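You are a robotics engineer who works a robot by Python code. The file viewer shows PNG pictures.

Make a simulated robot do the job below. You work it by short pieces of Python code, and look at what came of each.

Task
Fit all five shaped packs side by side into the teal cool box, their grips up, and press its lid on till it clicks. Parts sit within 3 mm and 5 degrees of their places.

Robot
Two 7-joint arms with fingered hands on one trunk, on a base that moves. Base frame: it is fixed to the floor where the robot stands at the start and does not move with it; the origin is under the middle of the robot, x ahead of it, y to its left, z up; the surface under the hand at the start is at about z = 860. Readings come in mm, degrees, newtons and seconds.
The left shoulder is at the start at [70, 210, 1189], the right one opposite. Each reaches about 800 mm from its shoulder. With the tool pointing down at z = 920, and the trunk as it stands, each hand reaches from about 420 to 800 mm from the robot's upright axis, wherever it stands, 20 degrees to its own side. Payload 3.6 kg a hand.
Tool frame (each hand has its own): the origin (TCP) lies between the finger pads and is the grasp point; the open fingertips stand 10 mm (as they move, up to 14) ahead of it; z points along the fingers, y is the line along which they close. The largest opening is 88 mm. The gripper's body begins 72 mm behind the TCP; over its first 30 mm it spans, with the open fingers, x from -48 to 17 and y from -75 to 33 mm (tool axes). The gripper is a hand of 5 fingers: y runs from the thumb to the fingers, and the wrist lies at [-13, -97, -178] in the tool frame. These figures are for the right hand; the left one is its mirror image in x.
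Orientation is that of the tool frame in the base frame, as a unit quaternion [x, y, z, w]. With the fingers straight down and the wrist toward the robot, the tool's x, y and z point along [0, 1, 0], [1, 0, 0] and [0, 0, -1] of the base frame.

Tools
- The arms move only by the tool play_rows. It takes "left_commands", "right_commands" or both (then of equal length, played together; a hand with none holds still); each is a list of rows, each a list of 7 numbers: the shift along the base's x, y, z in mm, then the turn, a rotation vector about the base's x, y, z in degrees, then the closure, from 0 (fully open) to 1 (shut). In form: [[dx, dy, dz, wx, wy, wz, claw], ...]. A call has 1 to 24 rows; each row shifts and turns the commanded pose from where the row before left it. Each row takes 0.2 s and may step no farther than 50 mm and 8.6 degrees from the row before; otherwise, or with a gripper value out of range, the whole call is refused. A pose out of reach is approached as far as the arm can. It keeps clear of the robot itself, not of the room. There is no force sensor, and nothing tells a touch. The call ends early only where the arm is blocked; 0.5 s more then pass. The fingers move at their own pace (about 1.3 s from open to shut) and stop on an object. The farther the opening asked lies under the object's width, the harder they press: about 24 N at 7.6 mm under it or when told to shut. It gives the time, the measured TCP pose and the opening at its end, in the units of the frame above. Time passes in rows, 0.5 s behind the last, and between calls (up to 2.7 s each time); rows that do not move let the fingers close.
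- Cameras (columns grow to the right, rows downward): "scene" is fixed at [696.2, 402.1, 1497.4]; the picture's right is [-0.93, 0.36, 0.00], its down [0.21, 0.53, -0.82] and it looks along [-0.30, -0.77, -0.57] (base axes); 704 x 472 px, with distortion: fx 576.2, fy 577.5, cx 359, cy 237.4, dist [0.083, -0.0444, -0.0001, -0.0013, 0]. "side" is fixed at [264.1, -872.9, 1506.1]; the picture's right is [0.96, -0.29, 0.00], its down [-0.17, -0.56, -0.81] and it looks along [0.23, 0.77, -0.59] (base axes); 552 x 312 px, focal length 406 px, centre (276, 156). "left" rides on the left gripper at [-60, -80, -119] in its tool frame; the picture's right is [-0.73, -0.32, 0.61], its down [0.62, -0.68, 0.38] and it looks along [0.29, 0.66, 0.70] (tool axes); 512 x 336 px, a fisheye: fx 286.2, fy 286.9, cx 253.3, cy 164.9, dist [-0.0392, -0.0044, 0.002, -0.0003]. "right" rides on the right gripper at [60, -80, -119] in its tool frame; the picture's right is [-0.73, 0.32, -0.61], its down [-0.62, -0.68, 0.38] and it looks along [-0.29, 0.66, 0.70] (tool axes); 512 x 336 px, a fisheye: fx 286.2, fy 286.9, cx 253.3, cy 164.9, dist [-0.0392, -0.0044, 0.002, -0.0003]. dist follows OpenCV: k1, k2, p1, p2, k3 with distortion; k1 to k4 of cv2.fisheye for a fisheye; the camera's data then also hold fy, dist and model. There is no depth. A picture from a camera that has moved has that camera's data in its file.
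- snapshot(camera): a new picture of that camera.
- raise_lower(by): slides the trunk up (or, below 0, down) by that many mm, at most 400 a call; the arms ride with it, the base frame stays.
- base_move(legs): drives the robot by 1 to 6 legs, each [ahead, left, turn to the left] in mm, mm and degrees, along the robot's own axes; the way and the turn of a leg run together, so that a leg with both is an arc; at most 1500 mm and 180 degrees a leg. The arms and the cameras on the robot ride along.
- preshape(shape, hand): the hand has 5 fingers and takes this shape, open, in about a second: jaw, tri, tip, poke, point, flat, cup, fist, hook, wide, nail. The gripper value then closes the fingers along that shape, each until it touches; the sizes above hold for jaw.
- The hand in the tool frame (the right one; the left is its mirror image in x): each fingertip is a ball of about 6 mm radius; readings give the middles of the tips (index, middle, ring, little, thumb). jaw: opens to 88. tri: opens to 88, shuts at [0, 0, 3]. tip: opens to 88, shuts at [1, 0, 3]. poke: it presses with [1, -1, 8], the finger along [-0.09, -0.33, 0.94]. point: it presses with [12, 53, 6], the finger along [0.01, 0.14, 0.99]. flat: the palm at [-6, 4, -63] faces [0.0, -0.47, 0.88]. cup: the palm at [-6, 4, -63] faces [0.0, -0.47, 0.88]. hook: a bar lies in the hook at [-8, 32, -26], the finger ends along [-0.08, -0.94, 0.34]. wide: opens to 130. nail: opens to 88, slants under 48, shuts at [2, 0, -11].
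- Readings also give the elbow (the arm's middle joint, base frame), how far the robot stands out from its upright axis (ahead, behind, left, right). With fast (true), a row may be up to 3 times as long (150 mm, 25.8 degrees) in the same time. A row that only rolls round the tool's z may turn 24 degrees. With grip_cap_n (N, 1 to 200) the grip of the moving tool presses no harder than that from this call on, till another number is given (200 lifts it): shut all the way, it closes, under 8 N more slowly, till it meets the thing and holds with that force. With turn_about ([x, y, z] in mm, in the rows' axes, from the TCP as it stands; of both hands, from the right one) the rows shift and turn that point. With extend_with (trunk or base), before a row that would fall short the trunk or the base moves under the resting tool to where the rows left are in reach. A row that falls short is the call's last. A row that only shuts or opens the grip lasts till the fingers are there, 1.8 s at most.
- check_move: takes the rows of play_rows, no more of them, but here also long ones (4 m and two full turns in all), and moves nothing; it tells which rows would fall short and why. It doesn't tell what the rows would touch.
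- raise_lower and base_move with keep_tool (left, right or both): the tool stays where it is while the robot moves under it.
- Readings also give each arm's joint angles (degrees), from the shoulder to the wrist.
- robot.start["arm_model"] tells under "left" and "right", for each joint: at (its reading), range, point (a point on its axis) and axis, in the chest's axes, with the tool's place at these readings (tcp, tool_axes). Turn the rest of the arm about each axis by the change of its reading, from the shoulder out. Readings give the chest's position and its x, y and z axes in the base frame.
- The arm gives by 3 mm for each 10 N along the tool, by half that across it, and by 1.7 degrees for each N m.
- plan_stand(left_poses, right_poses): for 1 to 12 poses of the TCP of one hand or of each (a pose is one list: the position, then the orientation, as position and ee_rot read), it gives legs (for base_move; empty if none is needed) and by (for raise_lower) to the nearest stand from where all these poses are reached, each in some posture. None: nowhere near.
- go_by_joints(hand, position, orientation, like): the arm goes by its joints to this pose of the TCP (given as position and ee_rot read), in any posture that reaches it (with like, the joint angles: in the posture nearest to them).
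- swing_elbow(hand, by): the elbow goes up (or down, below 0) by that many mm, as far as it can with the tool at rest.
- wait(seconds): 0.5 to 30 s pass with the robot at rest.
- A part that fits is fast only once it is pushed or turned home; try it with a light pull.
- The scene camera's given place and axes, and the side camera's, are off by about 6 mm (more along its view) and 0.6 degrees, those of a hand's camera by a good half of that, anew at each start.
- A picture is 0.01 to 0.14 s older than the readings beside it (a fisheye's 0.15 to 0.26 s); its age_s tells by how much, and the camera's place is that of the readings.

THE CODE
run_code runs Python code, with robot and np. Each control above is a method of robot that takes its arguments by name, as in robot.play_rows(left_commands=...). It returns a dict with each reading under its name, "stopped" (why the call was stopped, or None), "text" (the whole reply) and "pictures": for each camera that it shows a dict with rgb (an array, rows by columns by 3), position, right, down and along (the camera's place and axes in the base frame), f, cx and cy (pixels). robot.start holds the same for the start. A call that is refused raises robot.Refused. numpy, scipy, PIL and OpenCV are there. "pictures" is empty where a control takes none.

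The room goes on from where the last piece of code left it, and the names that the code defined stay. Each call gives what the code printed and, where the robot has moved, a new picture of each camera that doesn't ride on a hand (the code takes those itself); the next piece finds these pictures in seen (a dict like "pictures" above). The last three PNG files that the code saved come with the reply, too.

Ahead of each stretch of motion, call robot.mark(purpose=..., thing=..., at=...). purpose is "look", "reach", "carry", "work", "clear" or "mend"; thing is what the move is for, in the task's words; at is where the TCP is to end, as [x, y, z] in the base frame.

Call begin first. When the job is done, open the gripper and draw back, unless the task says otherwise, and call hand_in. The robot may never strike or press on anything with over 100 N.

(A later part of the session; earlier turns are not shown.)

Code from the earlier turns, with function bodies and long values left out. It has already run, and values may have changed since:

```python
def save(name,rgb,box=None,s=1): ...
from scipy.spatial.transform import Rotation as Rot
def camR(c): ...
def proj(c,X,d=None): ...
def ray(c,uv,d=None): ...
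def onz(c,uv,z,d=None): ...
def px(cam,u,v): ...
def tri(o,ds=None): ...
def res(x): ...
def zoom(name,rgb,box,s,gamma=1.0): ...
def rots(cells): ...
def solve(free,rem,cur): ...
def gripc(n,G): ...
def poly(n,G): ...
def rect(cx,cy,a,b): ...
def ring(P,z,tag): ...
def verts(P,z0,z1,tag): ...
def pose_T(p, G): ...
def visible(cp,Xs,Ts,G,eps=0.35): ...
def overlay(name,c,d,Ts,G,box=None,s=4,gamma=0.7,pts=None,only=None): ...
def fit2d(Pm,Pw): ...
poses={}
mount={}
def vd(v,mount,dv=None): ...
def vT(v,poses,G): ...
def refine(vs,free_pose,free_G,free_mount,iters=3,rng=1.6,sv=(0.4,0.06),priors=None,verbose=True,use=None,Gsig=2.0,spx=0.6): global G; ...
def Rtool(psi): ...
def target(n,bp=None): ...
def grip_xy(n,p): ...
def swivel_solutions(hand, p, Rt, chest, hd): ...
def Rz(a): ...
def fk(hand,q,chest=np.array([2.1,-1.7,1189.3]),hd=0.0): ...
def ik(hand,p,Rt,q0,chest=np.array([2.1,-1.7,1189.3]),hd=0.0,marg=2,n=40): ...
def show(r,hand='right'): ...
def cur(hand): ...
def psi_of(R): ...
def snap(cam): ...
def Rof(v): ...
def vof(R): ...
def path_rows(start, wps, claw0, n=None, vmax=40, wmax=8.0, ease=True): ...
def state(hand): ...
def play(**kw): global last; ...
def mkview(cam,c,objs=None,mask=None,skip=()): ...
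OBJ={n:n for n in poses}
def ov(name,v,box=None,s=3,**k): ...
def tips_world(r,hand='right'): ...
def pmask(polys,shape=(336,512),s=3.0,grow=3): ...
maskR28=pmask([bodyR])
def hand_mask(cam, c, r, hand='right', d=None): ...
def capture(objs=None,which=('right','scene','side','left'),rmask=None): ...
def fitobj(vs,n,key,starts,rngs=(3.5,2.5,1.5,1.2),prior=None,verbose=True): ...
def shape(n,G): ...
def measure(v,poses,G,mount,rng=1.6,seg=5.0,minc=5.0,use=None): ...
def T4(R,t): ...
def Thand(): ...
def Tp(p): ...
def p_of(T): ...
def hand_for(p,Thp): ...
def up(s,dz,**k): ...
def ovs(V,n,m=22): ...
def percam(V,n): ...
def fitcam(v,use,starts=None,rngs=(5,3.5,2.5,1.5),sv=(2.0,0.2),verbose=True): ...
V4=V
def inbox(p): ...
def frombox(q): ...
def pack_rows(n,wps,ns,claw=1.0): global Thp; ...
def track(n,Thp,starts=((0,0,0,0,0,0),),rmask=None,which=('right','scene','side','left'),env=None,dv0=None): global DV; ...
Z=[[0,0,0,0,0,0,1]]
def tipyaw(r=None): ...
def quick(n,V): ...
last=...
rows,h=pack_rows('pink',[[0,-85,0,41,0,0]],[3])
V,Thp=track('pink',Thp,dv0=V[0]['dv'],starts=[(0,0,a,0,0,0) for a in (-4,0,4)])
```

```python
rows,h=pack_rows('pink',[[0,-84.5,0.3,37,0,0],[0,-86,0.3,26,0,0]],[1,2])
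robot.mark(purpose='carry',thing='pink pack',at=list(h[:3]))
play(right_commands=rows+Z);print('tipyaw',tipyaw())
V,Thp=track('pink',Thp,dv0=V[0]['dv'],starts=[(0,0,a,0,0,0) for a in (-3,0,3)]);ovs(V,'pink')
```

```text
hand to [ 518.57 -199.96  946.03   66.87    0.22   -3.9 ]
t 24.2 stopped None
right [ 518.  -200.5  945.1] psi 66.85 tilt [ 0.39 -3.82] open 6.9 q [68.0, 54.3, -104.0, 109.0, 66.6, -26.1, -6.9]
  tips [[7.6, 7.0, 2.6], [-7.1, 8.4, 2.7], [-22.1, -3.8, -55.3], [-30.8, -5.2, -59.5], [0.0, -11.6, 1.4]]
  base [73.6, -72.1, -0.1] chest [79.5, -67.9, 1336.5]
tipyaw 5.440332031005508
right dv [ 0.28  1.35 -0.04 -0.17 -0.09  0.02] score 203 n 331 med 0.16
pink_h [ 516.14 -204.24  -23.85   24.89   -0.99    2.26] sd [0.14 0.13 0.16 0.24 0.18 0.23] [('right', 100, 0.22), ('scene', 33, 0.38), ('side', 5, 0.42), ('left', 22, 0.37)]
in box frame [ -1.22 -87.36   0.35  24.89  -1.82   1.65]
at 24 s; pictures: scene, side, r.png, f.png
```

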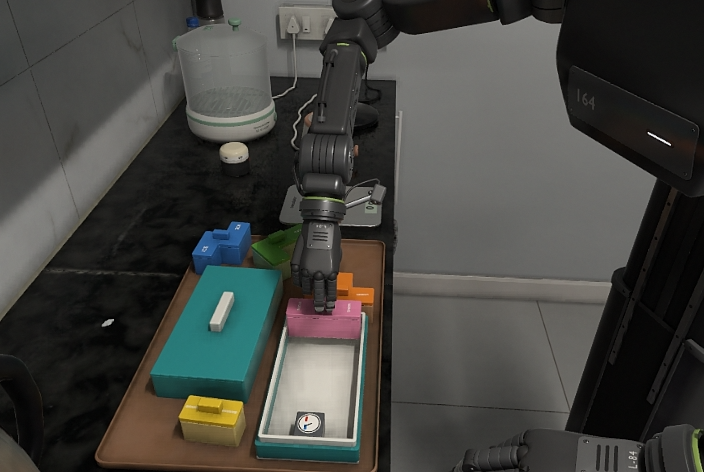

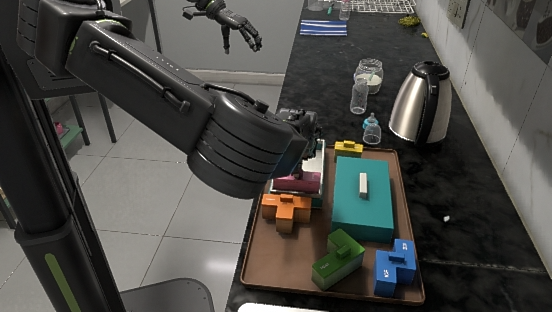

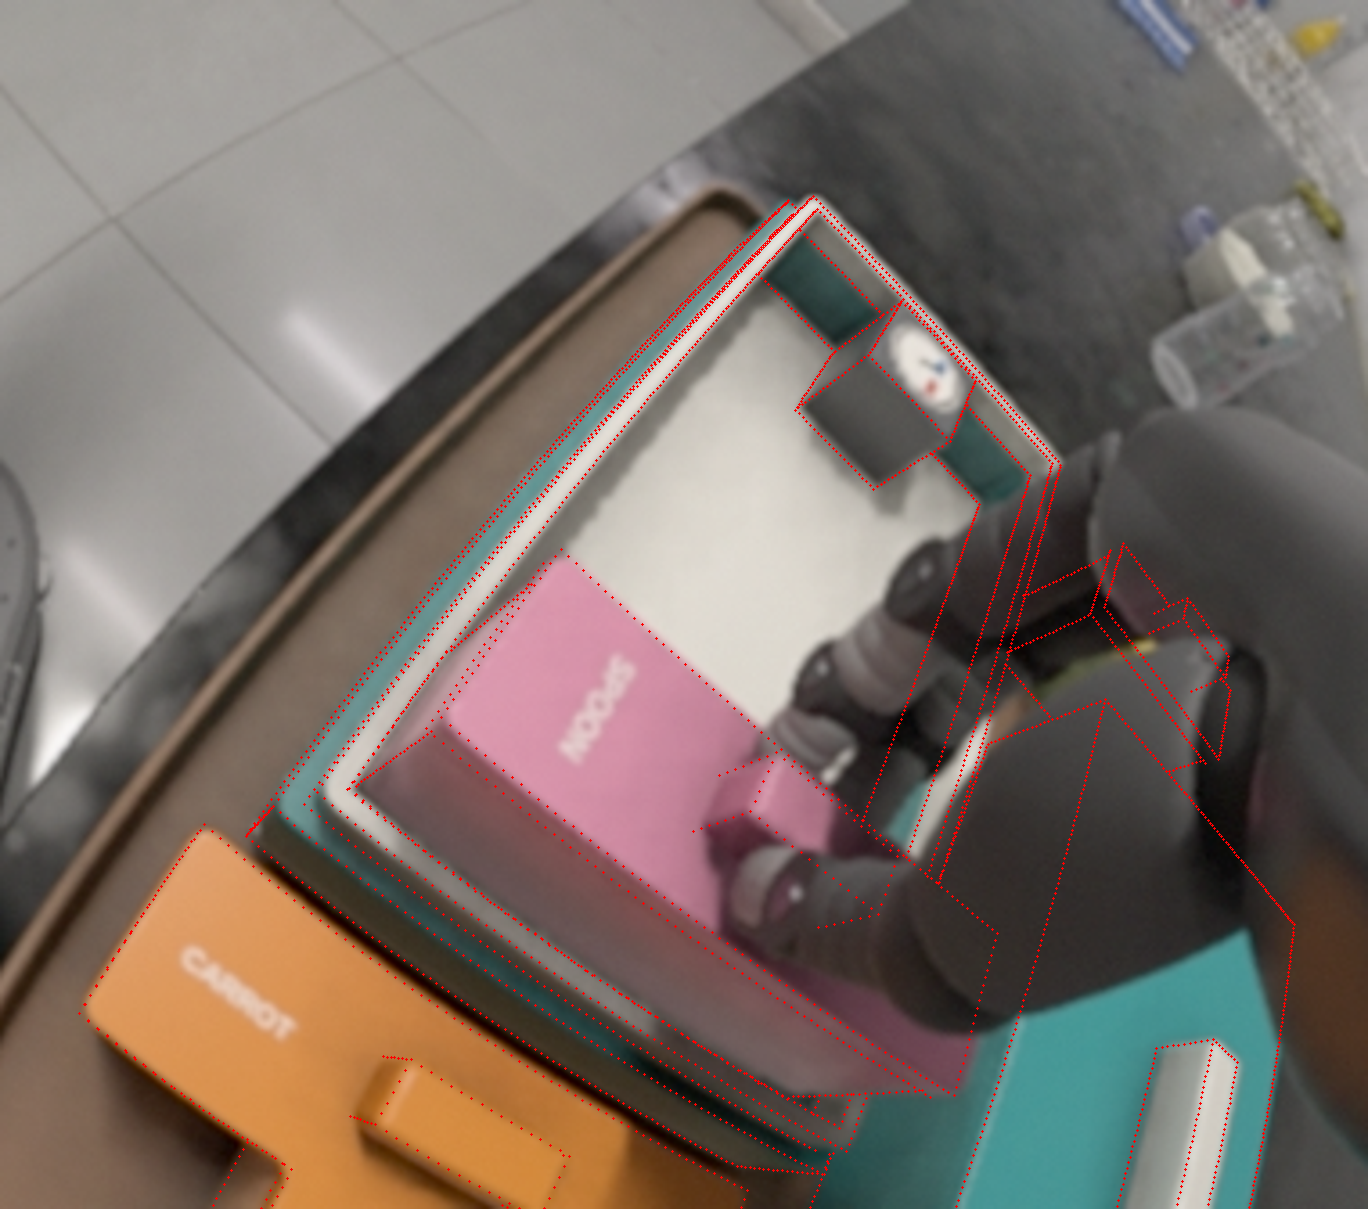

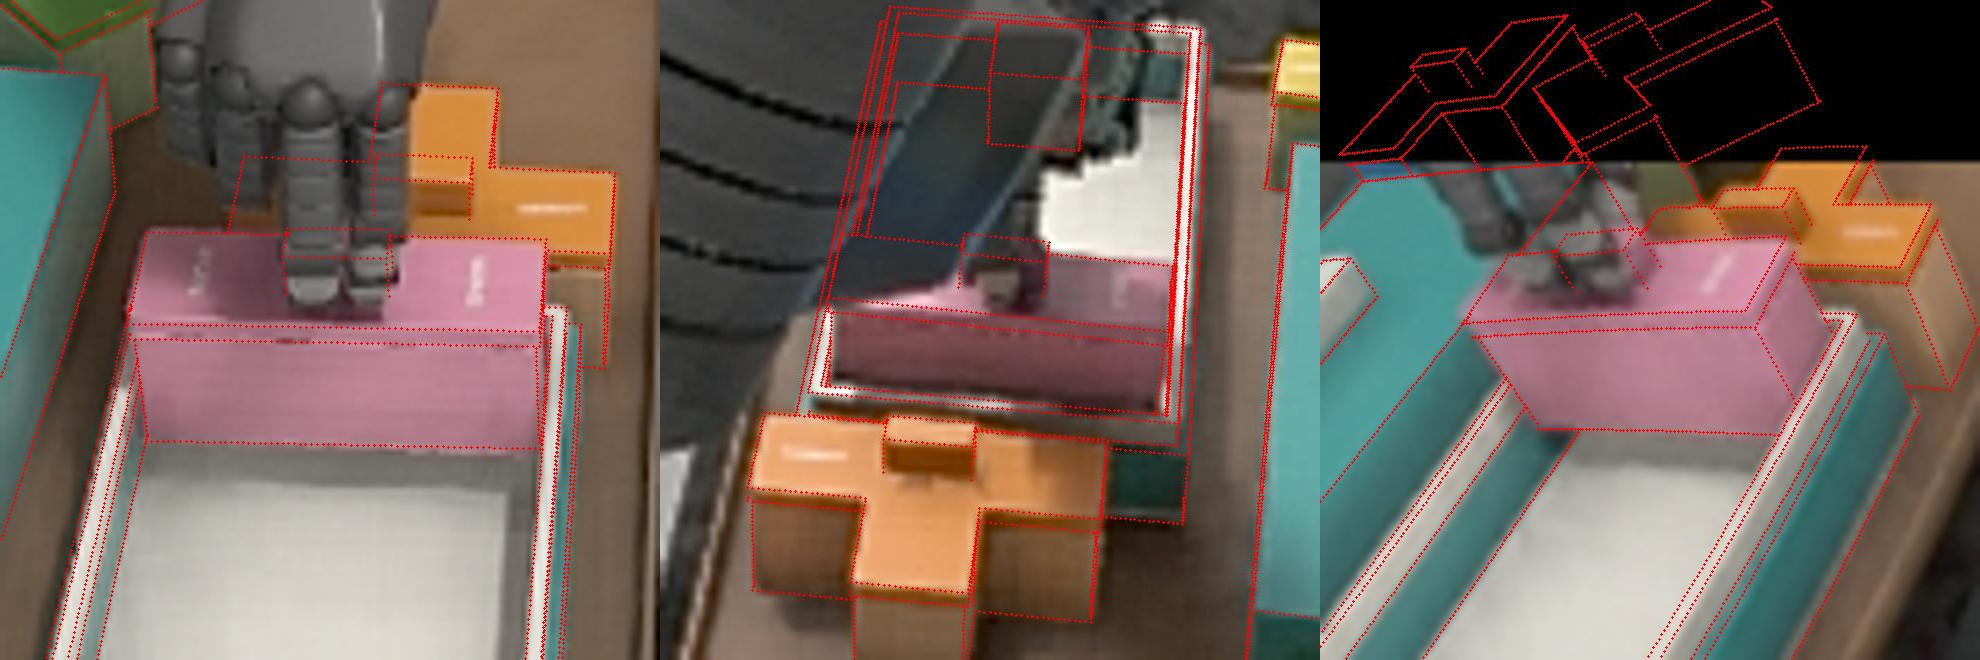

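```python
def true_hand(Th,v):
    dv=v['dv'];cp=Th[:3,3]+Th[:3,:3]@[60,-80,-119];R=Rot.from_rotvec(np.radians(dv[3:])).as_matrix()
    return T4(R,cp+dv[:3]-R@cp)@Th
Tprev=true_hand(T4(Rof([63.80,0.59,-4.02]),[519.8,-199.3,961.8]),dict(dv=np.array([1.44,0.82,0.27,-0.23,0.04,0.16])))
Tin=np.linalg.inv(Tprev)@Tp([518.96,-202.23,-27.01,41.73,0.59,-0.12])
pp=p_of(true_hand(Thand(),V[0])@Tin);print('predicted',inbox(pp))
fitobj(V,'pink','pink_h',[pp],rngs=(1.5,1.2),prior=(pp,np.array([1,1,1.5,0.7,0.7,0.7])));print(inbox(poses['pink_h']))
def track(n,Tin,starts=((0,0,0,0,0,0),),rmask=None,which=('right','scene','side','left'),env=None,dv0=None,tight=True):
    key=n+'_h';poses[key]=p_of(Thand()@Tin);O=dict(OBJ);O[n]=key
    V=capture(O,which,rmask)
    env=[k for k in OBJ if k!=n] if env is None else env
    for v in V:
        if v['cam']=='right': fitcam(v,env,starts=None if dv0 is None else [dv0,np.zeros(6)],rngs=(5,3.5,2.5,1.5) if dv0 is None else (3,2,1.5))
        if v['cam']=='left': fitcam(v,env,starts=[V4[3]['dv']],rngs=(2,1.5),sv=(1,0.12),verbose=False)
    Th=true_hand(Thand(),V[0]);p0=p_of(Th@Tin);print('predicted   ',inbox(p0))
    if tight: fitobj(V,n,key,[p0+np.array(s) for s in starts],verbose=False,rngs=(2.5,1.5,1.2),prior=(p0,np.array([1,1,3,0.7,0.8,0.8])))
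    else: fitobj(V,n,key,[p0+np.array(s) for s in starts],verbose=False,rngs=(5,3.5,2.5,1.5,1.2))
    print('in box frame',inbox(poses[key]))
    return V,np.linalg.inv(Th)@Tp(poses[key])
Tin=np.linalg.inv(true_hand(Thand(),V[0]))@Tp(poses['pink_h'])
```

```text
predicted [ -1.22 -86.52   0.02  24.98   0.24   0.06]
   [ 516.46 -203.9   -23.59   24.7    -0.77    0.65] score 77.7
pink_h [ 516.46 -203.9   -23.59   24.7    -0.77    0.65] sd [0.15 0.14 0.19 0.2  0.22 0.32] [('right', 62, 0.25), ('scene', 36, 0.28), ('side', 6, 0.25), ('left', 23, 0.16)]
[ -1.07 -86.92   0.6   24.7   -0.97   0.28]
at 24 s; pictures: none, as the robot has not moved
```

```python
poses['pink_h']=frombox(np.array([-1.15,-86.7,0.3,24.85,-0.2,0.15]))
rows,h=pack_rows('pink',[[0,-89.8,0,12,0,0],[0,-90.4,0,6.3,0,0]],[2,1])
robot.mark(purpose='carry',thing='pink pack',at=list(h[:3]))
play(right_commands=rows+Z);print('tipyaw',tipyaw())
V,Tin=track('pink',Tin,dv0=V[0]['dv']);ovs(V,'pink')
```

```text
hand to [ 517.34 -204.47  926.56   66.49    0.48   -4.04]
t 25.3 stopped None
right [ 517.9 -204.9  928.8] psi 66.74 tilt [ 0.22 -4.02] open 6.1 q [66.0, 53.7, -104.4, 106.8, 65.6, -24.1, -7.8]
  tips [[8.1, 8.2, 4.2], [-7.1, 8.4, 2.7], [-22.1, -3.8, -55.3], [-30.8, -5.2, -59.5], [0.8, -11.9, 1.7]]
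  base [73.6, -72.1, -0.1] chest [79.3, -67.8, 1336.5]
tipyaw 0.753848333070771
right dv [-0.45  0.55  0.62 -0.11  0.02 -0.02] score 160 n 298 med 0.17
predicted    [  0.23 -92.05   0.44   8.95  -1.01   0.16]
pink_h [ 516.88 -206.94  -25.68    8.66   -0.48    0.42] sd [0.23 0.26 0.27 0.21 0.3  0.29] [('right', 53, 0.19), ('scene', 34, 0.4), ('side', 5, 0.48), ('left', 16, 0.16)]
in box frame [  0.56 -89.53  -1.49   8.66  -0.61   0.19]
at 25 s; pictures: scene, side, r.png, f.png
```

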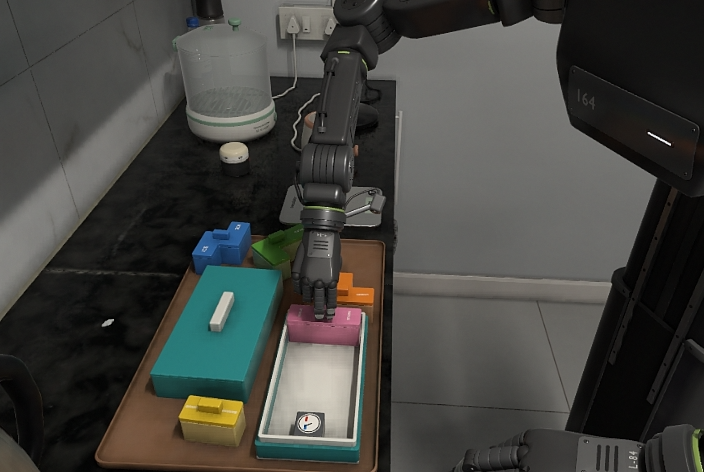

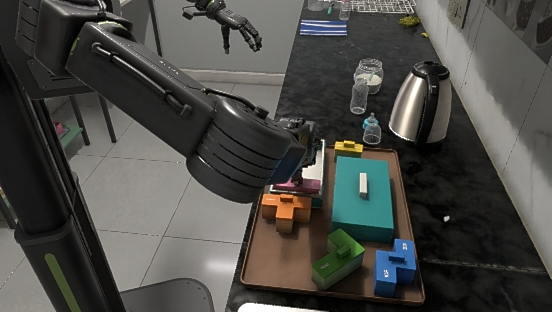

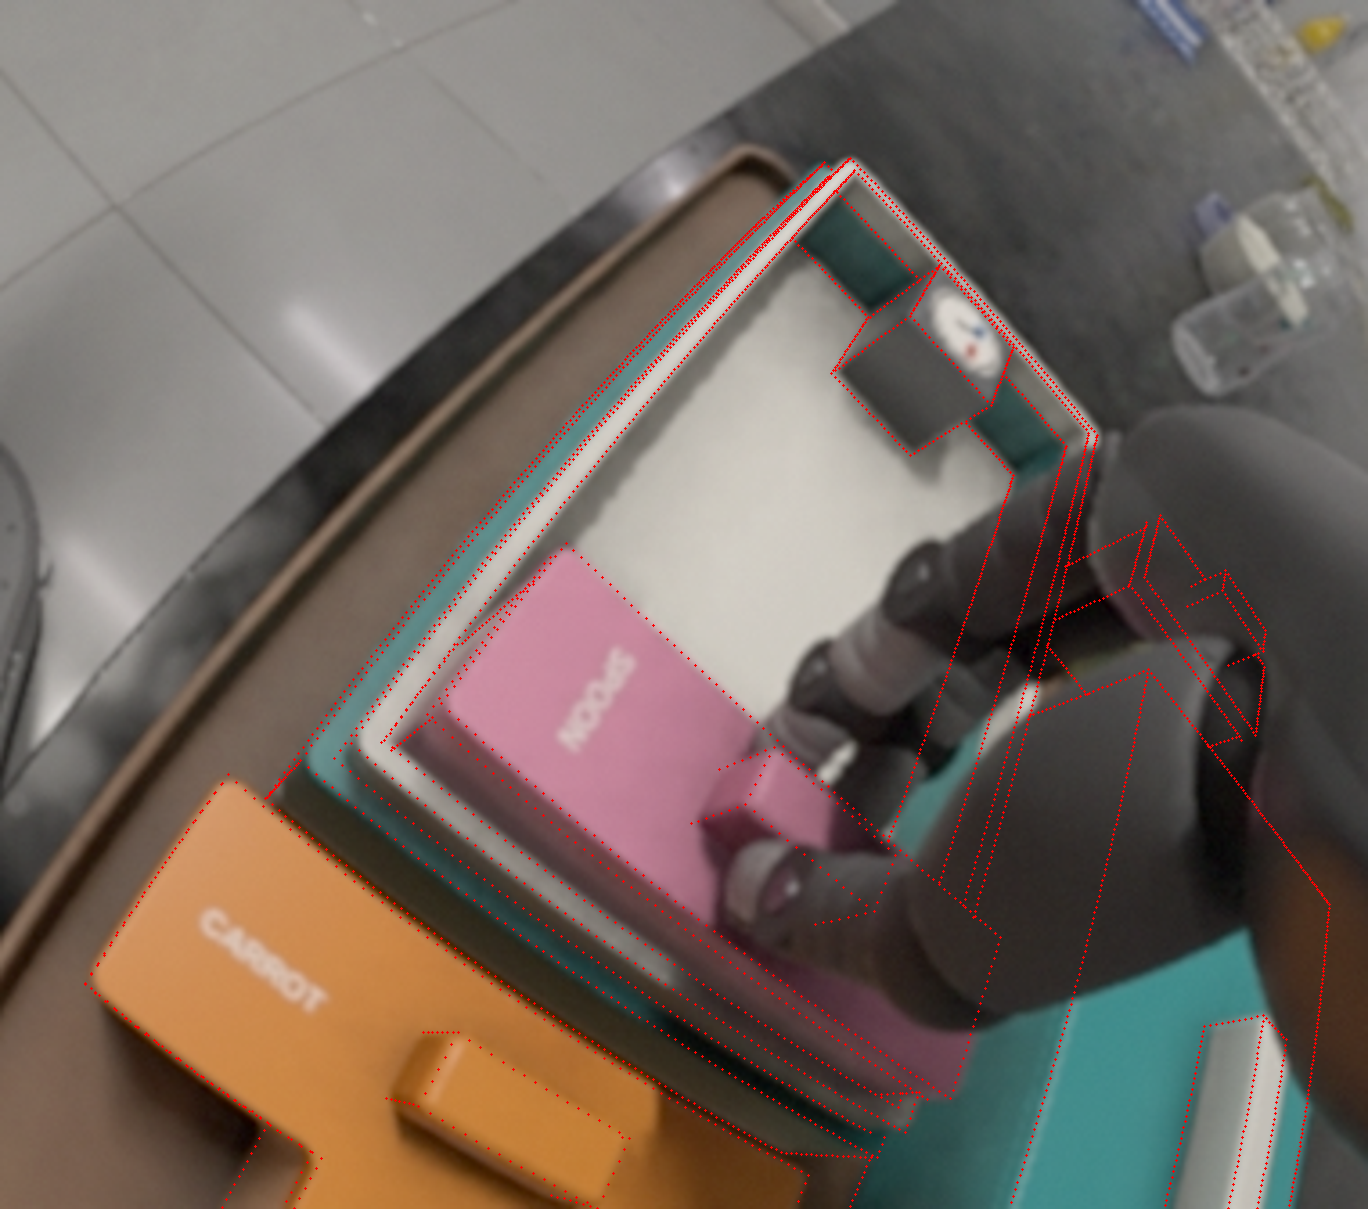

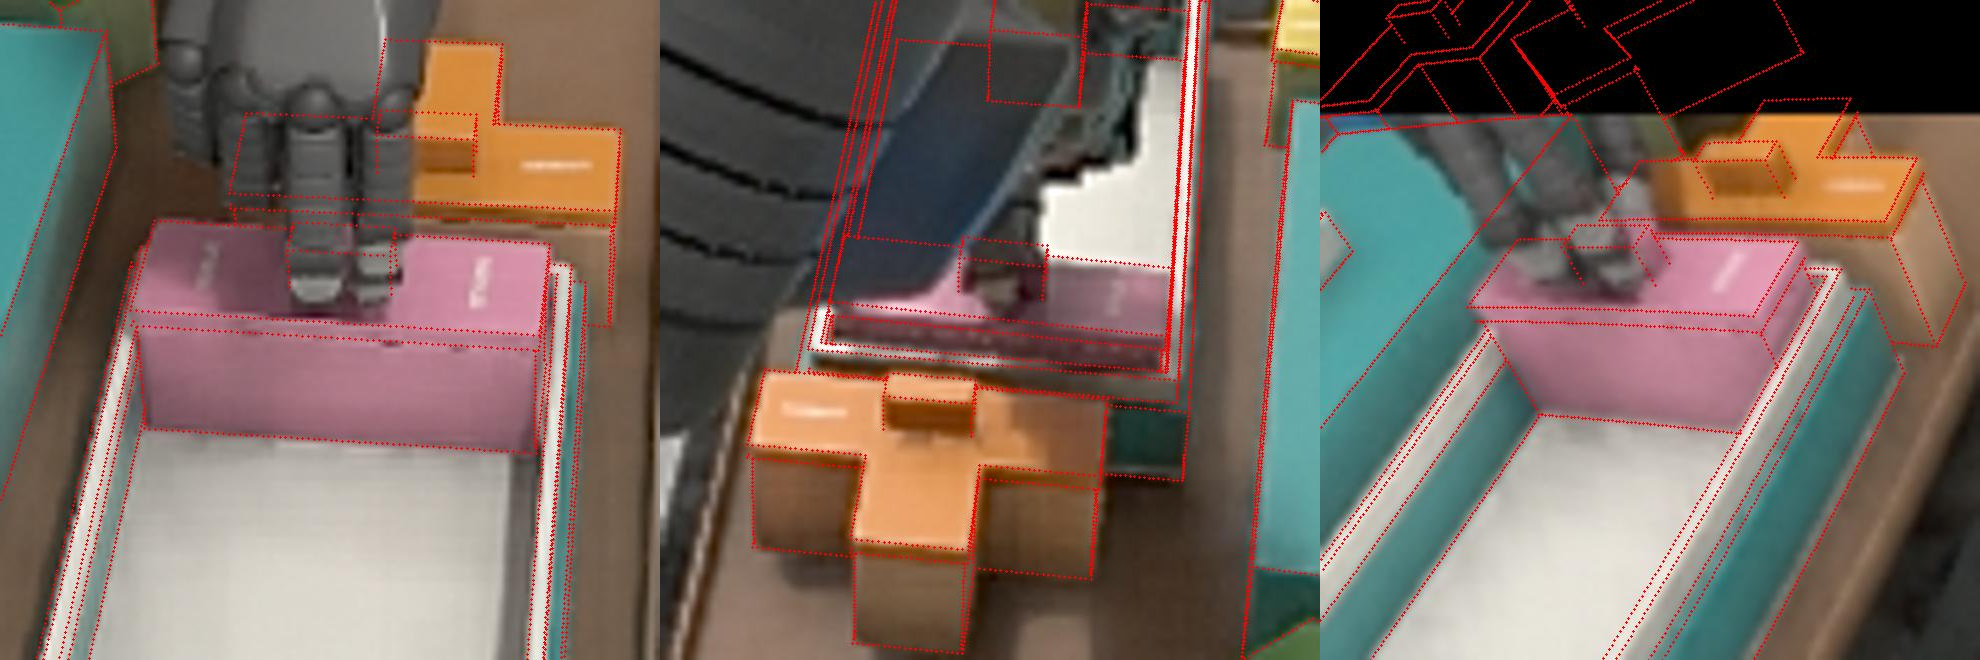

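```python
def fitplanar(vs,n,key,rngs=(2.0,1.5,1.2),z=None):
    p=np.array(poses[key],float)
    p6=np.r_[p[:3],(p[3] if len(p)>3 else 0) if z is None else z,0,0]
    fitobj(vs,n,key,[p6],rngs=rngs,prior=(p6,np.array([20,20,20,1e-3,1e-3,1e-3])),verbose=False)
    return poses[key]
b0=poses['box'].copy()
for sel in ([1],[3],[1,2,3]):
    poses['box']=b0.copy();fitplanar([V[i] for i in sel],'box','box')
poses['box']=b0.copy();print(b0)
fitcam(V[0],['box'],starts=[V[0]['dv']],rngs=(2,1.5));fitcam(V[0],['orange'],starts=[V[0]['dv']],rngs=(4,2,1.5));fitcam(V[0],['lid'],starts=[V[0]['dv']],rngs=(4,2,1.5));fitcam(V[0],['box','orange','lid'],starts=[V[0]['dv']],rngs=(4,2,1.5))
zoom('a.png',V[0]['c']['rgb'],(90,140,300,336),6.5,0.6)
```

```text
box [ 552.86 -125.19  -24.3    -0.     -0.      0.  ] sd [0.18 0.18 0.15 0.   0.   0.  ] [('scene', 171, 0.24)]
box [ 553.09 -124.97  -24.25   -0.      0.      0.  ] sd [0.22 0.28 0.19 0.   0.   0.  ] [('left', 177, 0.17)]
box [ 552.95 -125.11  -24.27    0.     -0.      0.  ] sd [0.14 0.15 0.12 0.   0.   0.  ] [('scene', 171, 0.22), ('side', 7, 0.51), ('left', 176, 0.17)]
[ 553.05 -125.05  -24.19]
right dv [-0.14  0.27 -4.5   0.6  -0.35  0.07] score 139 n 239 med 0.23
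right dv [-0.24  0.35 -0.14 -0.02  0.01  0.01] score 51 n 61 med 0.08
right dv [ 0.07 -0.03  0.16  0.01  0.02  0.  ] score 12 n 21 med 0.28
right dv [-0.45  0.56  0.62 -0.11  0.02 -0.02] score 160 n 297 med 0.17
at 25 s; pictures: a.png
```

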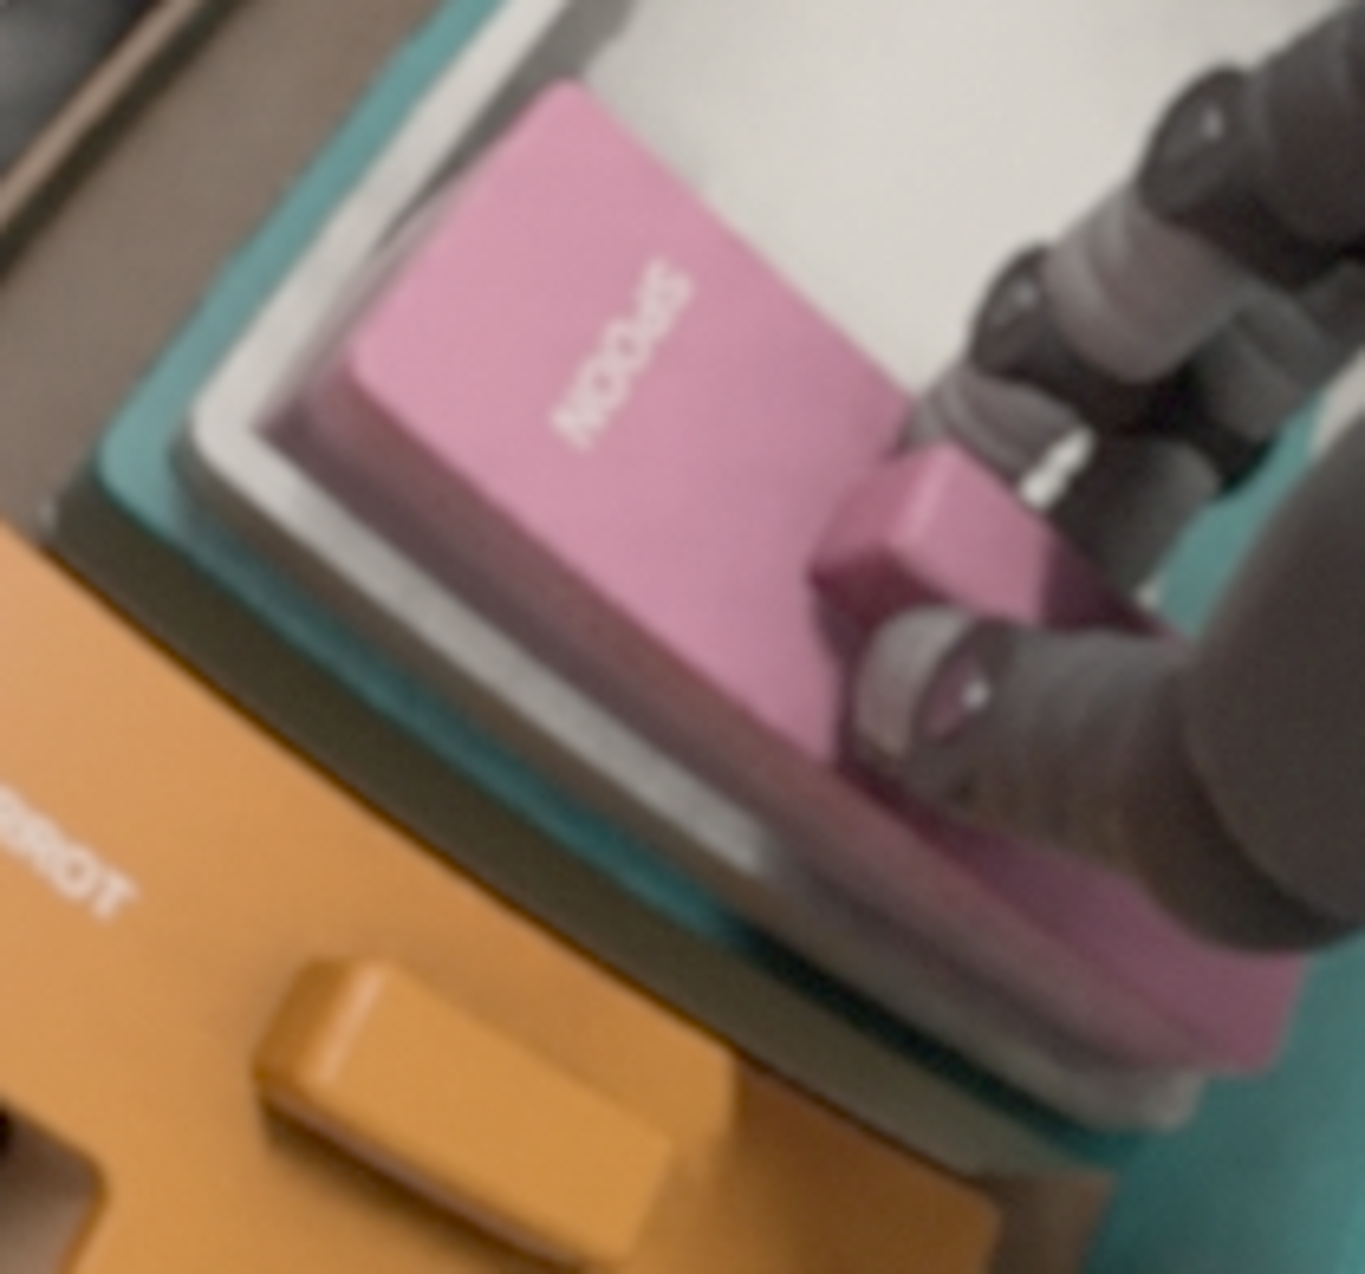

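```python
bu=Rz(poses['box'][2])[:,0];bv=Rz(poses['box'][2])[:,1]
d=-0.9*bv-0.2*bu
robot.mark(purpose='carry',thing='pink pack',at=[517,-206,928])
play(right_commands=[[d[0],d[1],1.2,0,0,2.0,1]]+Z);print('tipyaw',tipyaw())
V,Tin=track('pink',Tin,dv0=V[0]['dv']);ovs(V,'pink')
```

```text
t 26.0 stopped None
right [ 518.3 -204.8  929.4] psi 68.49 tilt [ 0.29 -4.02] open 6.1 q [67.2, 53.6, -105.7, 106.4, 69.5, -23.7, -12.3]
  tips [[8.1, 8.2, 4.2], [-7.4, 6.9, 2.7], [-22.1, -3.8, -55.3], [-30.8, -5.2, -59.5], [2.1, -11.4, 1.8]]
  base [73.6, -72.1, -0.1] chest [79.4, -67.9, 1336.5]
tipyaw -4.794232066630598
right dv [ 0.45  1.73  0.18 -0.21 -0.1  -0.22] score 150 n 246 med 0.20
predicted    [  2.06 -88.23   0.06   8.92  -0.71  -0.01]
pink_h [ 518.5  -207.15  -25.2     9.65   -0.58   -0.09] sd [0.28 0.4  0.6  0.3  0.51 0.43] [('right', 17, 0.32), ('scene', 33, 0.21), ('side', 5, 0.62), ('left', 14, 0.16)]
in box frame [  2.13 -89.06  -1.01   9.65  -0.49  -0.32]
at 26 s; pictures: scene, side, r.png, f.png
```

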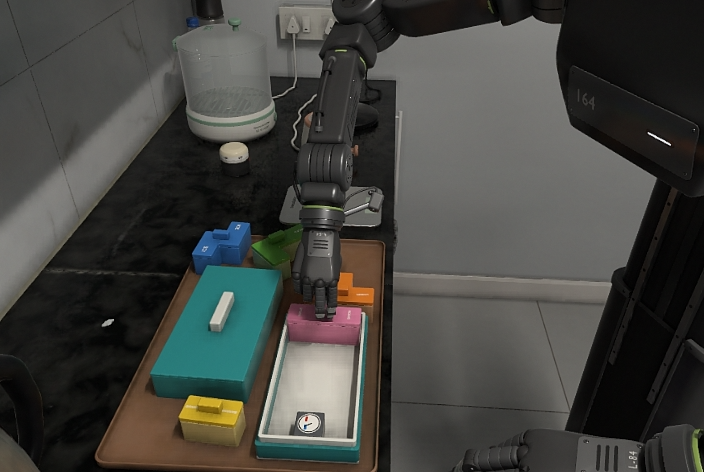

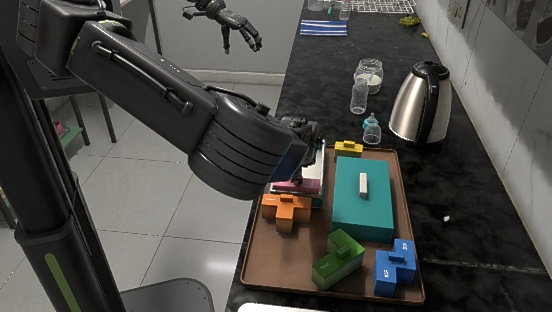

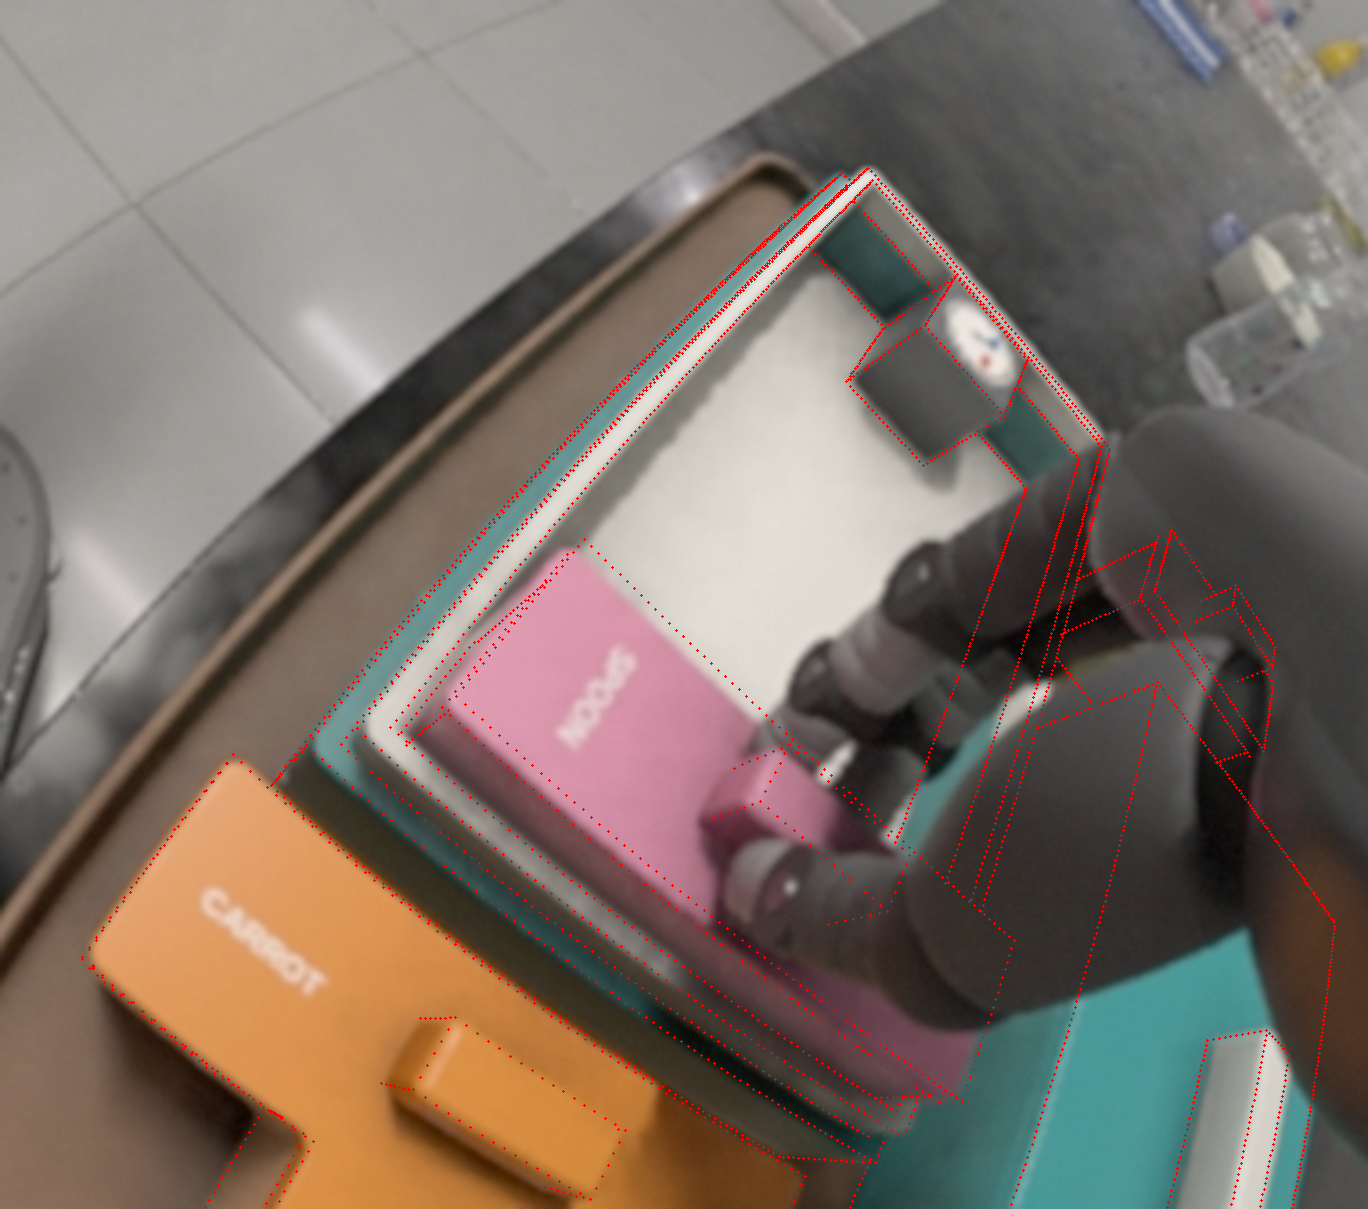

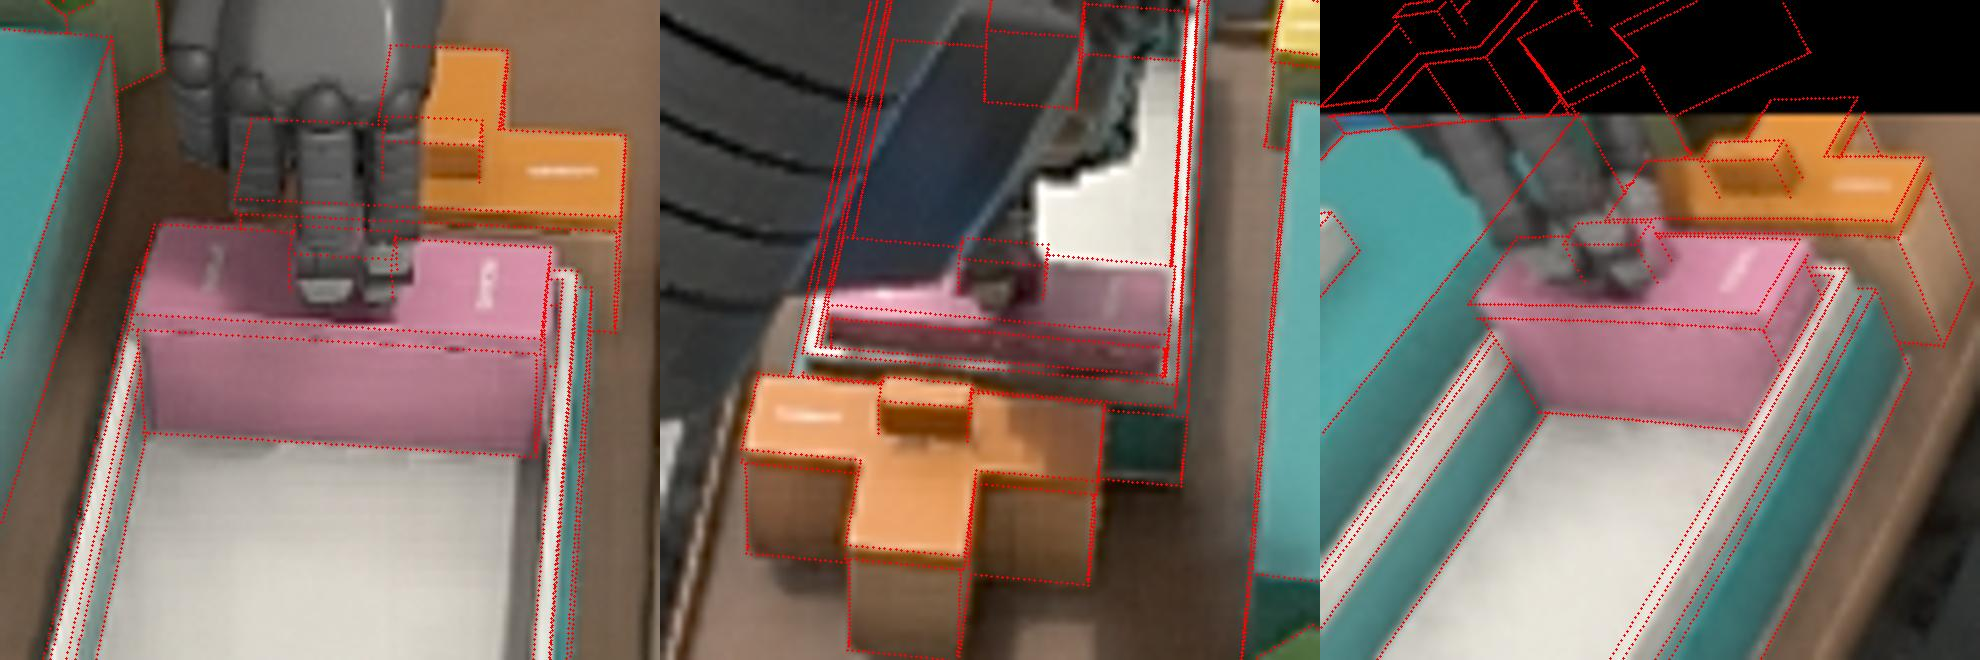

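```python
st=[frombox(np.array([u,v_,a,9,0,0])) for u in (0,1.2) for v_ in (-89.5,-91) for a in (-1,0.5)]
fitobj(V,'pink','pink_h',st,rngs=(4,2.5,1.5,1.2),prior=(frombox(np.array([0.5,-90,0,9,0,0])),np.array([3,3,3,1.5,1,1])));print(inbox(poses['pink_h']))
percam(V,'pink');ovs(V,'pink')
```

```text
[ 516.32 -207.8   -25.05    8.49   -0.8     0.22] score 67.7
   [ 516.32 -207.8   -25.05    8.5    -0.8     0.21] score 67.7
   [ 516.32 -207.8   -25.05    8.5    -0.8     0.21] score 67.7
   [ 516.32 -207.8   -25.05    8.5    -0.8     0.21] score 67.7
   [ 516.32 -207.8   -25.05    8.5    -0.8     0.21] score 67.7
   [ 516.32 -207.8   -25.05    8.5    -0.8     0.21] score 67.7
   [ 516.32 -207.8   -25.05    8.5    -0.8     0.21] score 67.7
   [ 516.32 -207.8   -25.05    8.5    -0.8     0.21] score 67.7
pink_h [ 516.32 -207.8   -25.05    8.49   -0.8     0.22] sd [0.24 0.25 0.24 0.19 0.3  0.29] [('right', 56, 0.18), ('scene', 35, 0.22), ('side', 5, 0.1), ('left', 17, 0.2)]
[  0.4  -90.54  -0.86   8.49  -0.81  -0.13]
right 0.22 pink_h [ 515.86 -208.44  -24.93    9.12   -1.32    0.46] sd [0.41 0.52 0.31 0.52 0.44 0.35] [('right', 57, 0.12)]
scene 0.04 pink_h [ 517.09 -207.63  -26.17    8.62    0.29    0.36] sd [1.06 1.26 2.06 1.2  1.3  1.87] [('scene', 34, 0.21)]
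side 0.05 pink_h [ 516.32 -207.8   -25.01    8.49   -0.94    0.28] sd [1.97 1.87 4.3  1.4  2.59 2.77] [('side', 5, 0.05)]
left 0.18 pink_h [ 515.24 -207.62  -25.44    8.21   -0.32    0.19] sd [1.2  1.54 1.65 1.05 1.95 1.39] [('left', 17, 0.18)]
at 26 s; pictures: r.png, f.png
```

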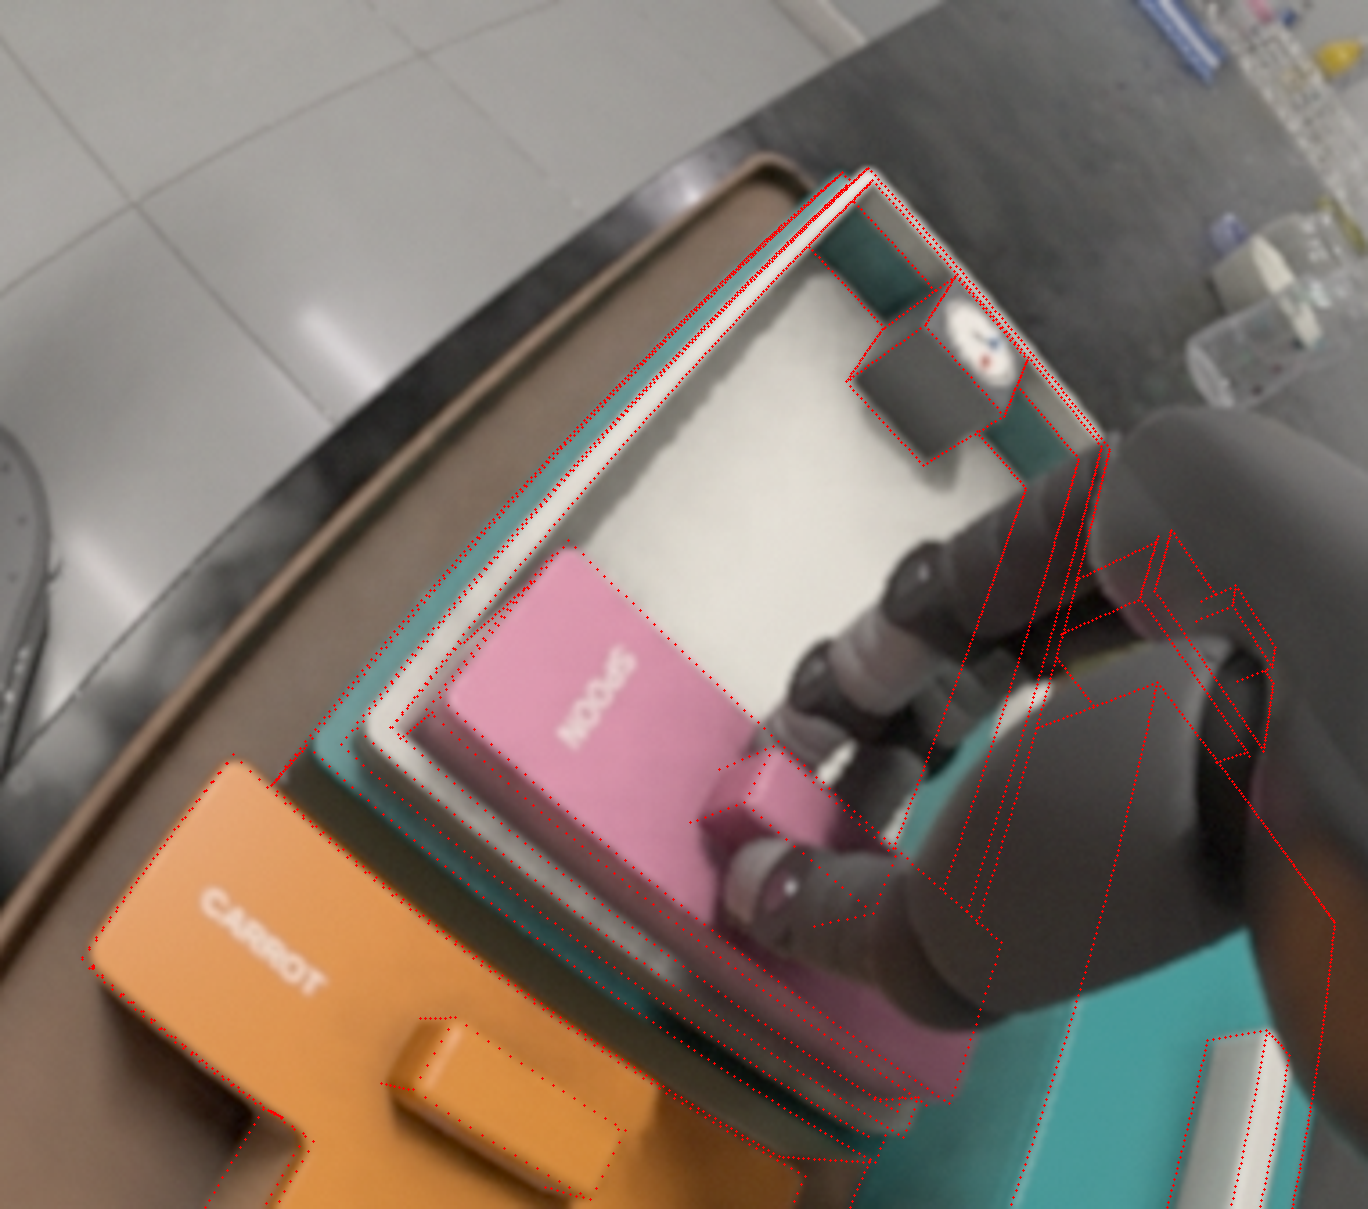

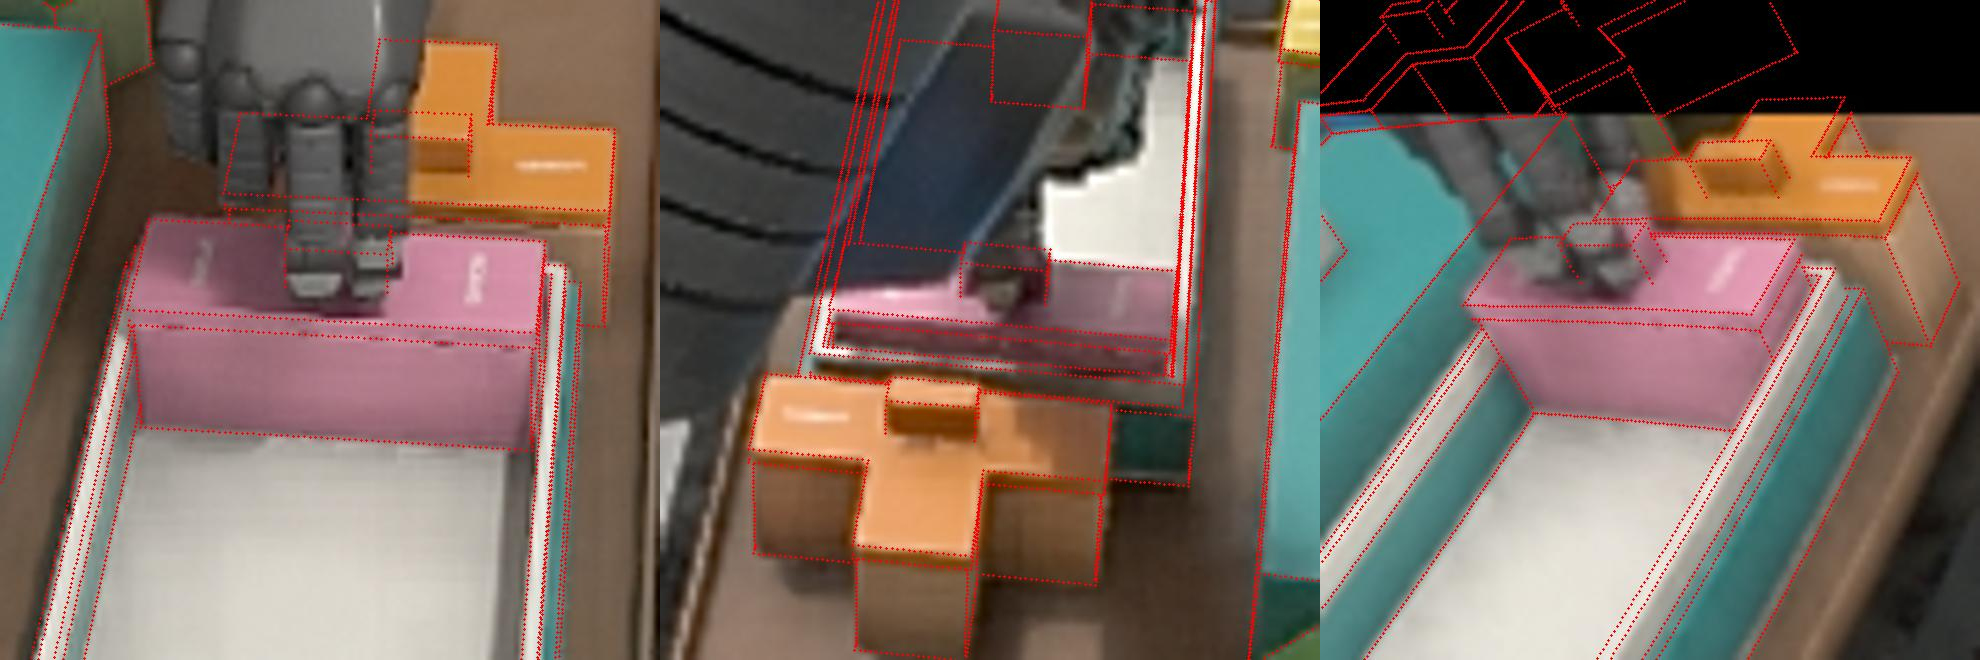

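```python
poses['pink_tray']=poses['pink'].copy()
poses['pink_in']=frombox(np.array([0.4,-90.5,-0.86,8.0,0,0]));OBJ['pink']='pink_in'
s0=state('right');g=poses['blue']
robot.mark(purpose='clear',thing='pink pack',at=[518,-205,950])
play(right_commands=[[0,0,0,0,0,0,0.72],[0,0,10,0,0,0,0.70]])
s0=state('right')
rows=path_rows(s0,[[524,-218,968,67.5,0,-3,0.68],[575,-345,982,65,0,-1,0.68],[g[0]-2,g[1]+6,962,g[2]+90,0,0,0.68],[g[0],g[1],945,g[2]+90,0,0,0.68]],0.70,vmax=42)+[[0,0,0,0,0,0,0.68]]
robot.mark(purpose='reach',thing='blue pack',at=[g[0],g[1],945])
play(right_commands=rows)
V=capture(OBJ,rmask=maskR28)
fitcam(V[0],list(OBJ));fitcam(V[3],[k for k in OBJ if k!='pink'],starts=[V4[3]['dv']],rngs=(2,1.5),sv=(1,0.12))
ov('r.png',V[0],(20,0,400,336),3.6,pts=proj(V[0]['c'],tips_world(last),vd(V[0],mount,np.zeros(6))))
ov('s.png',V[1],(240,280,390,472),6)
```

```text
t 28.1 stopped None
right [ 516.9 -204.2  938.9] psi 68.49 tilt [ 0.29 -4.02] open 25.0 q [68.1, 54.3, -105.2, 107.7, 69.8, -24.7, -11.9]
  tips [[6.6, 19.3, 4.2], [-7.2, 19.0, 4.4], [-21.1, -6.3, -45.3], [-30.6, -7.1, -52.3], [-0.2, -19.8, 2.9]]
  base [73.6, -72.1, -0.1] chest [79.4, -67.9, 1336.5]
t 30.5 stopped None
right [ 621.8 -468.   945.6] psi 62.71 tilt [ 0.2  -0.17] open 26.6 q [62.0, 54.8, -86.5, 51.2, 131.6, -56.2, -88.2]
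  tips [[7.5, 19.8, 3.1], [-7.0, 19.9, 4.3], [-21.1, -6.3, -45.3], [-30.6, -7.1, -52.3], [-0.2, -19.8, 2.9]]
  base [73.6, -72.1, -0.1] chest [80.1, -68.4, 1340.5]
right dv [ 0.51 -0.95  1.71  0.21  0.15  0.07] score 167 n 353 med 0.39
left dv [ 0.58 -0.46  0.15  0.02  0.02  0.08] score 142 n 277 med 0.19
at 30 s; pictures: scene, side, r.png, s.png
```

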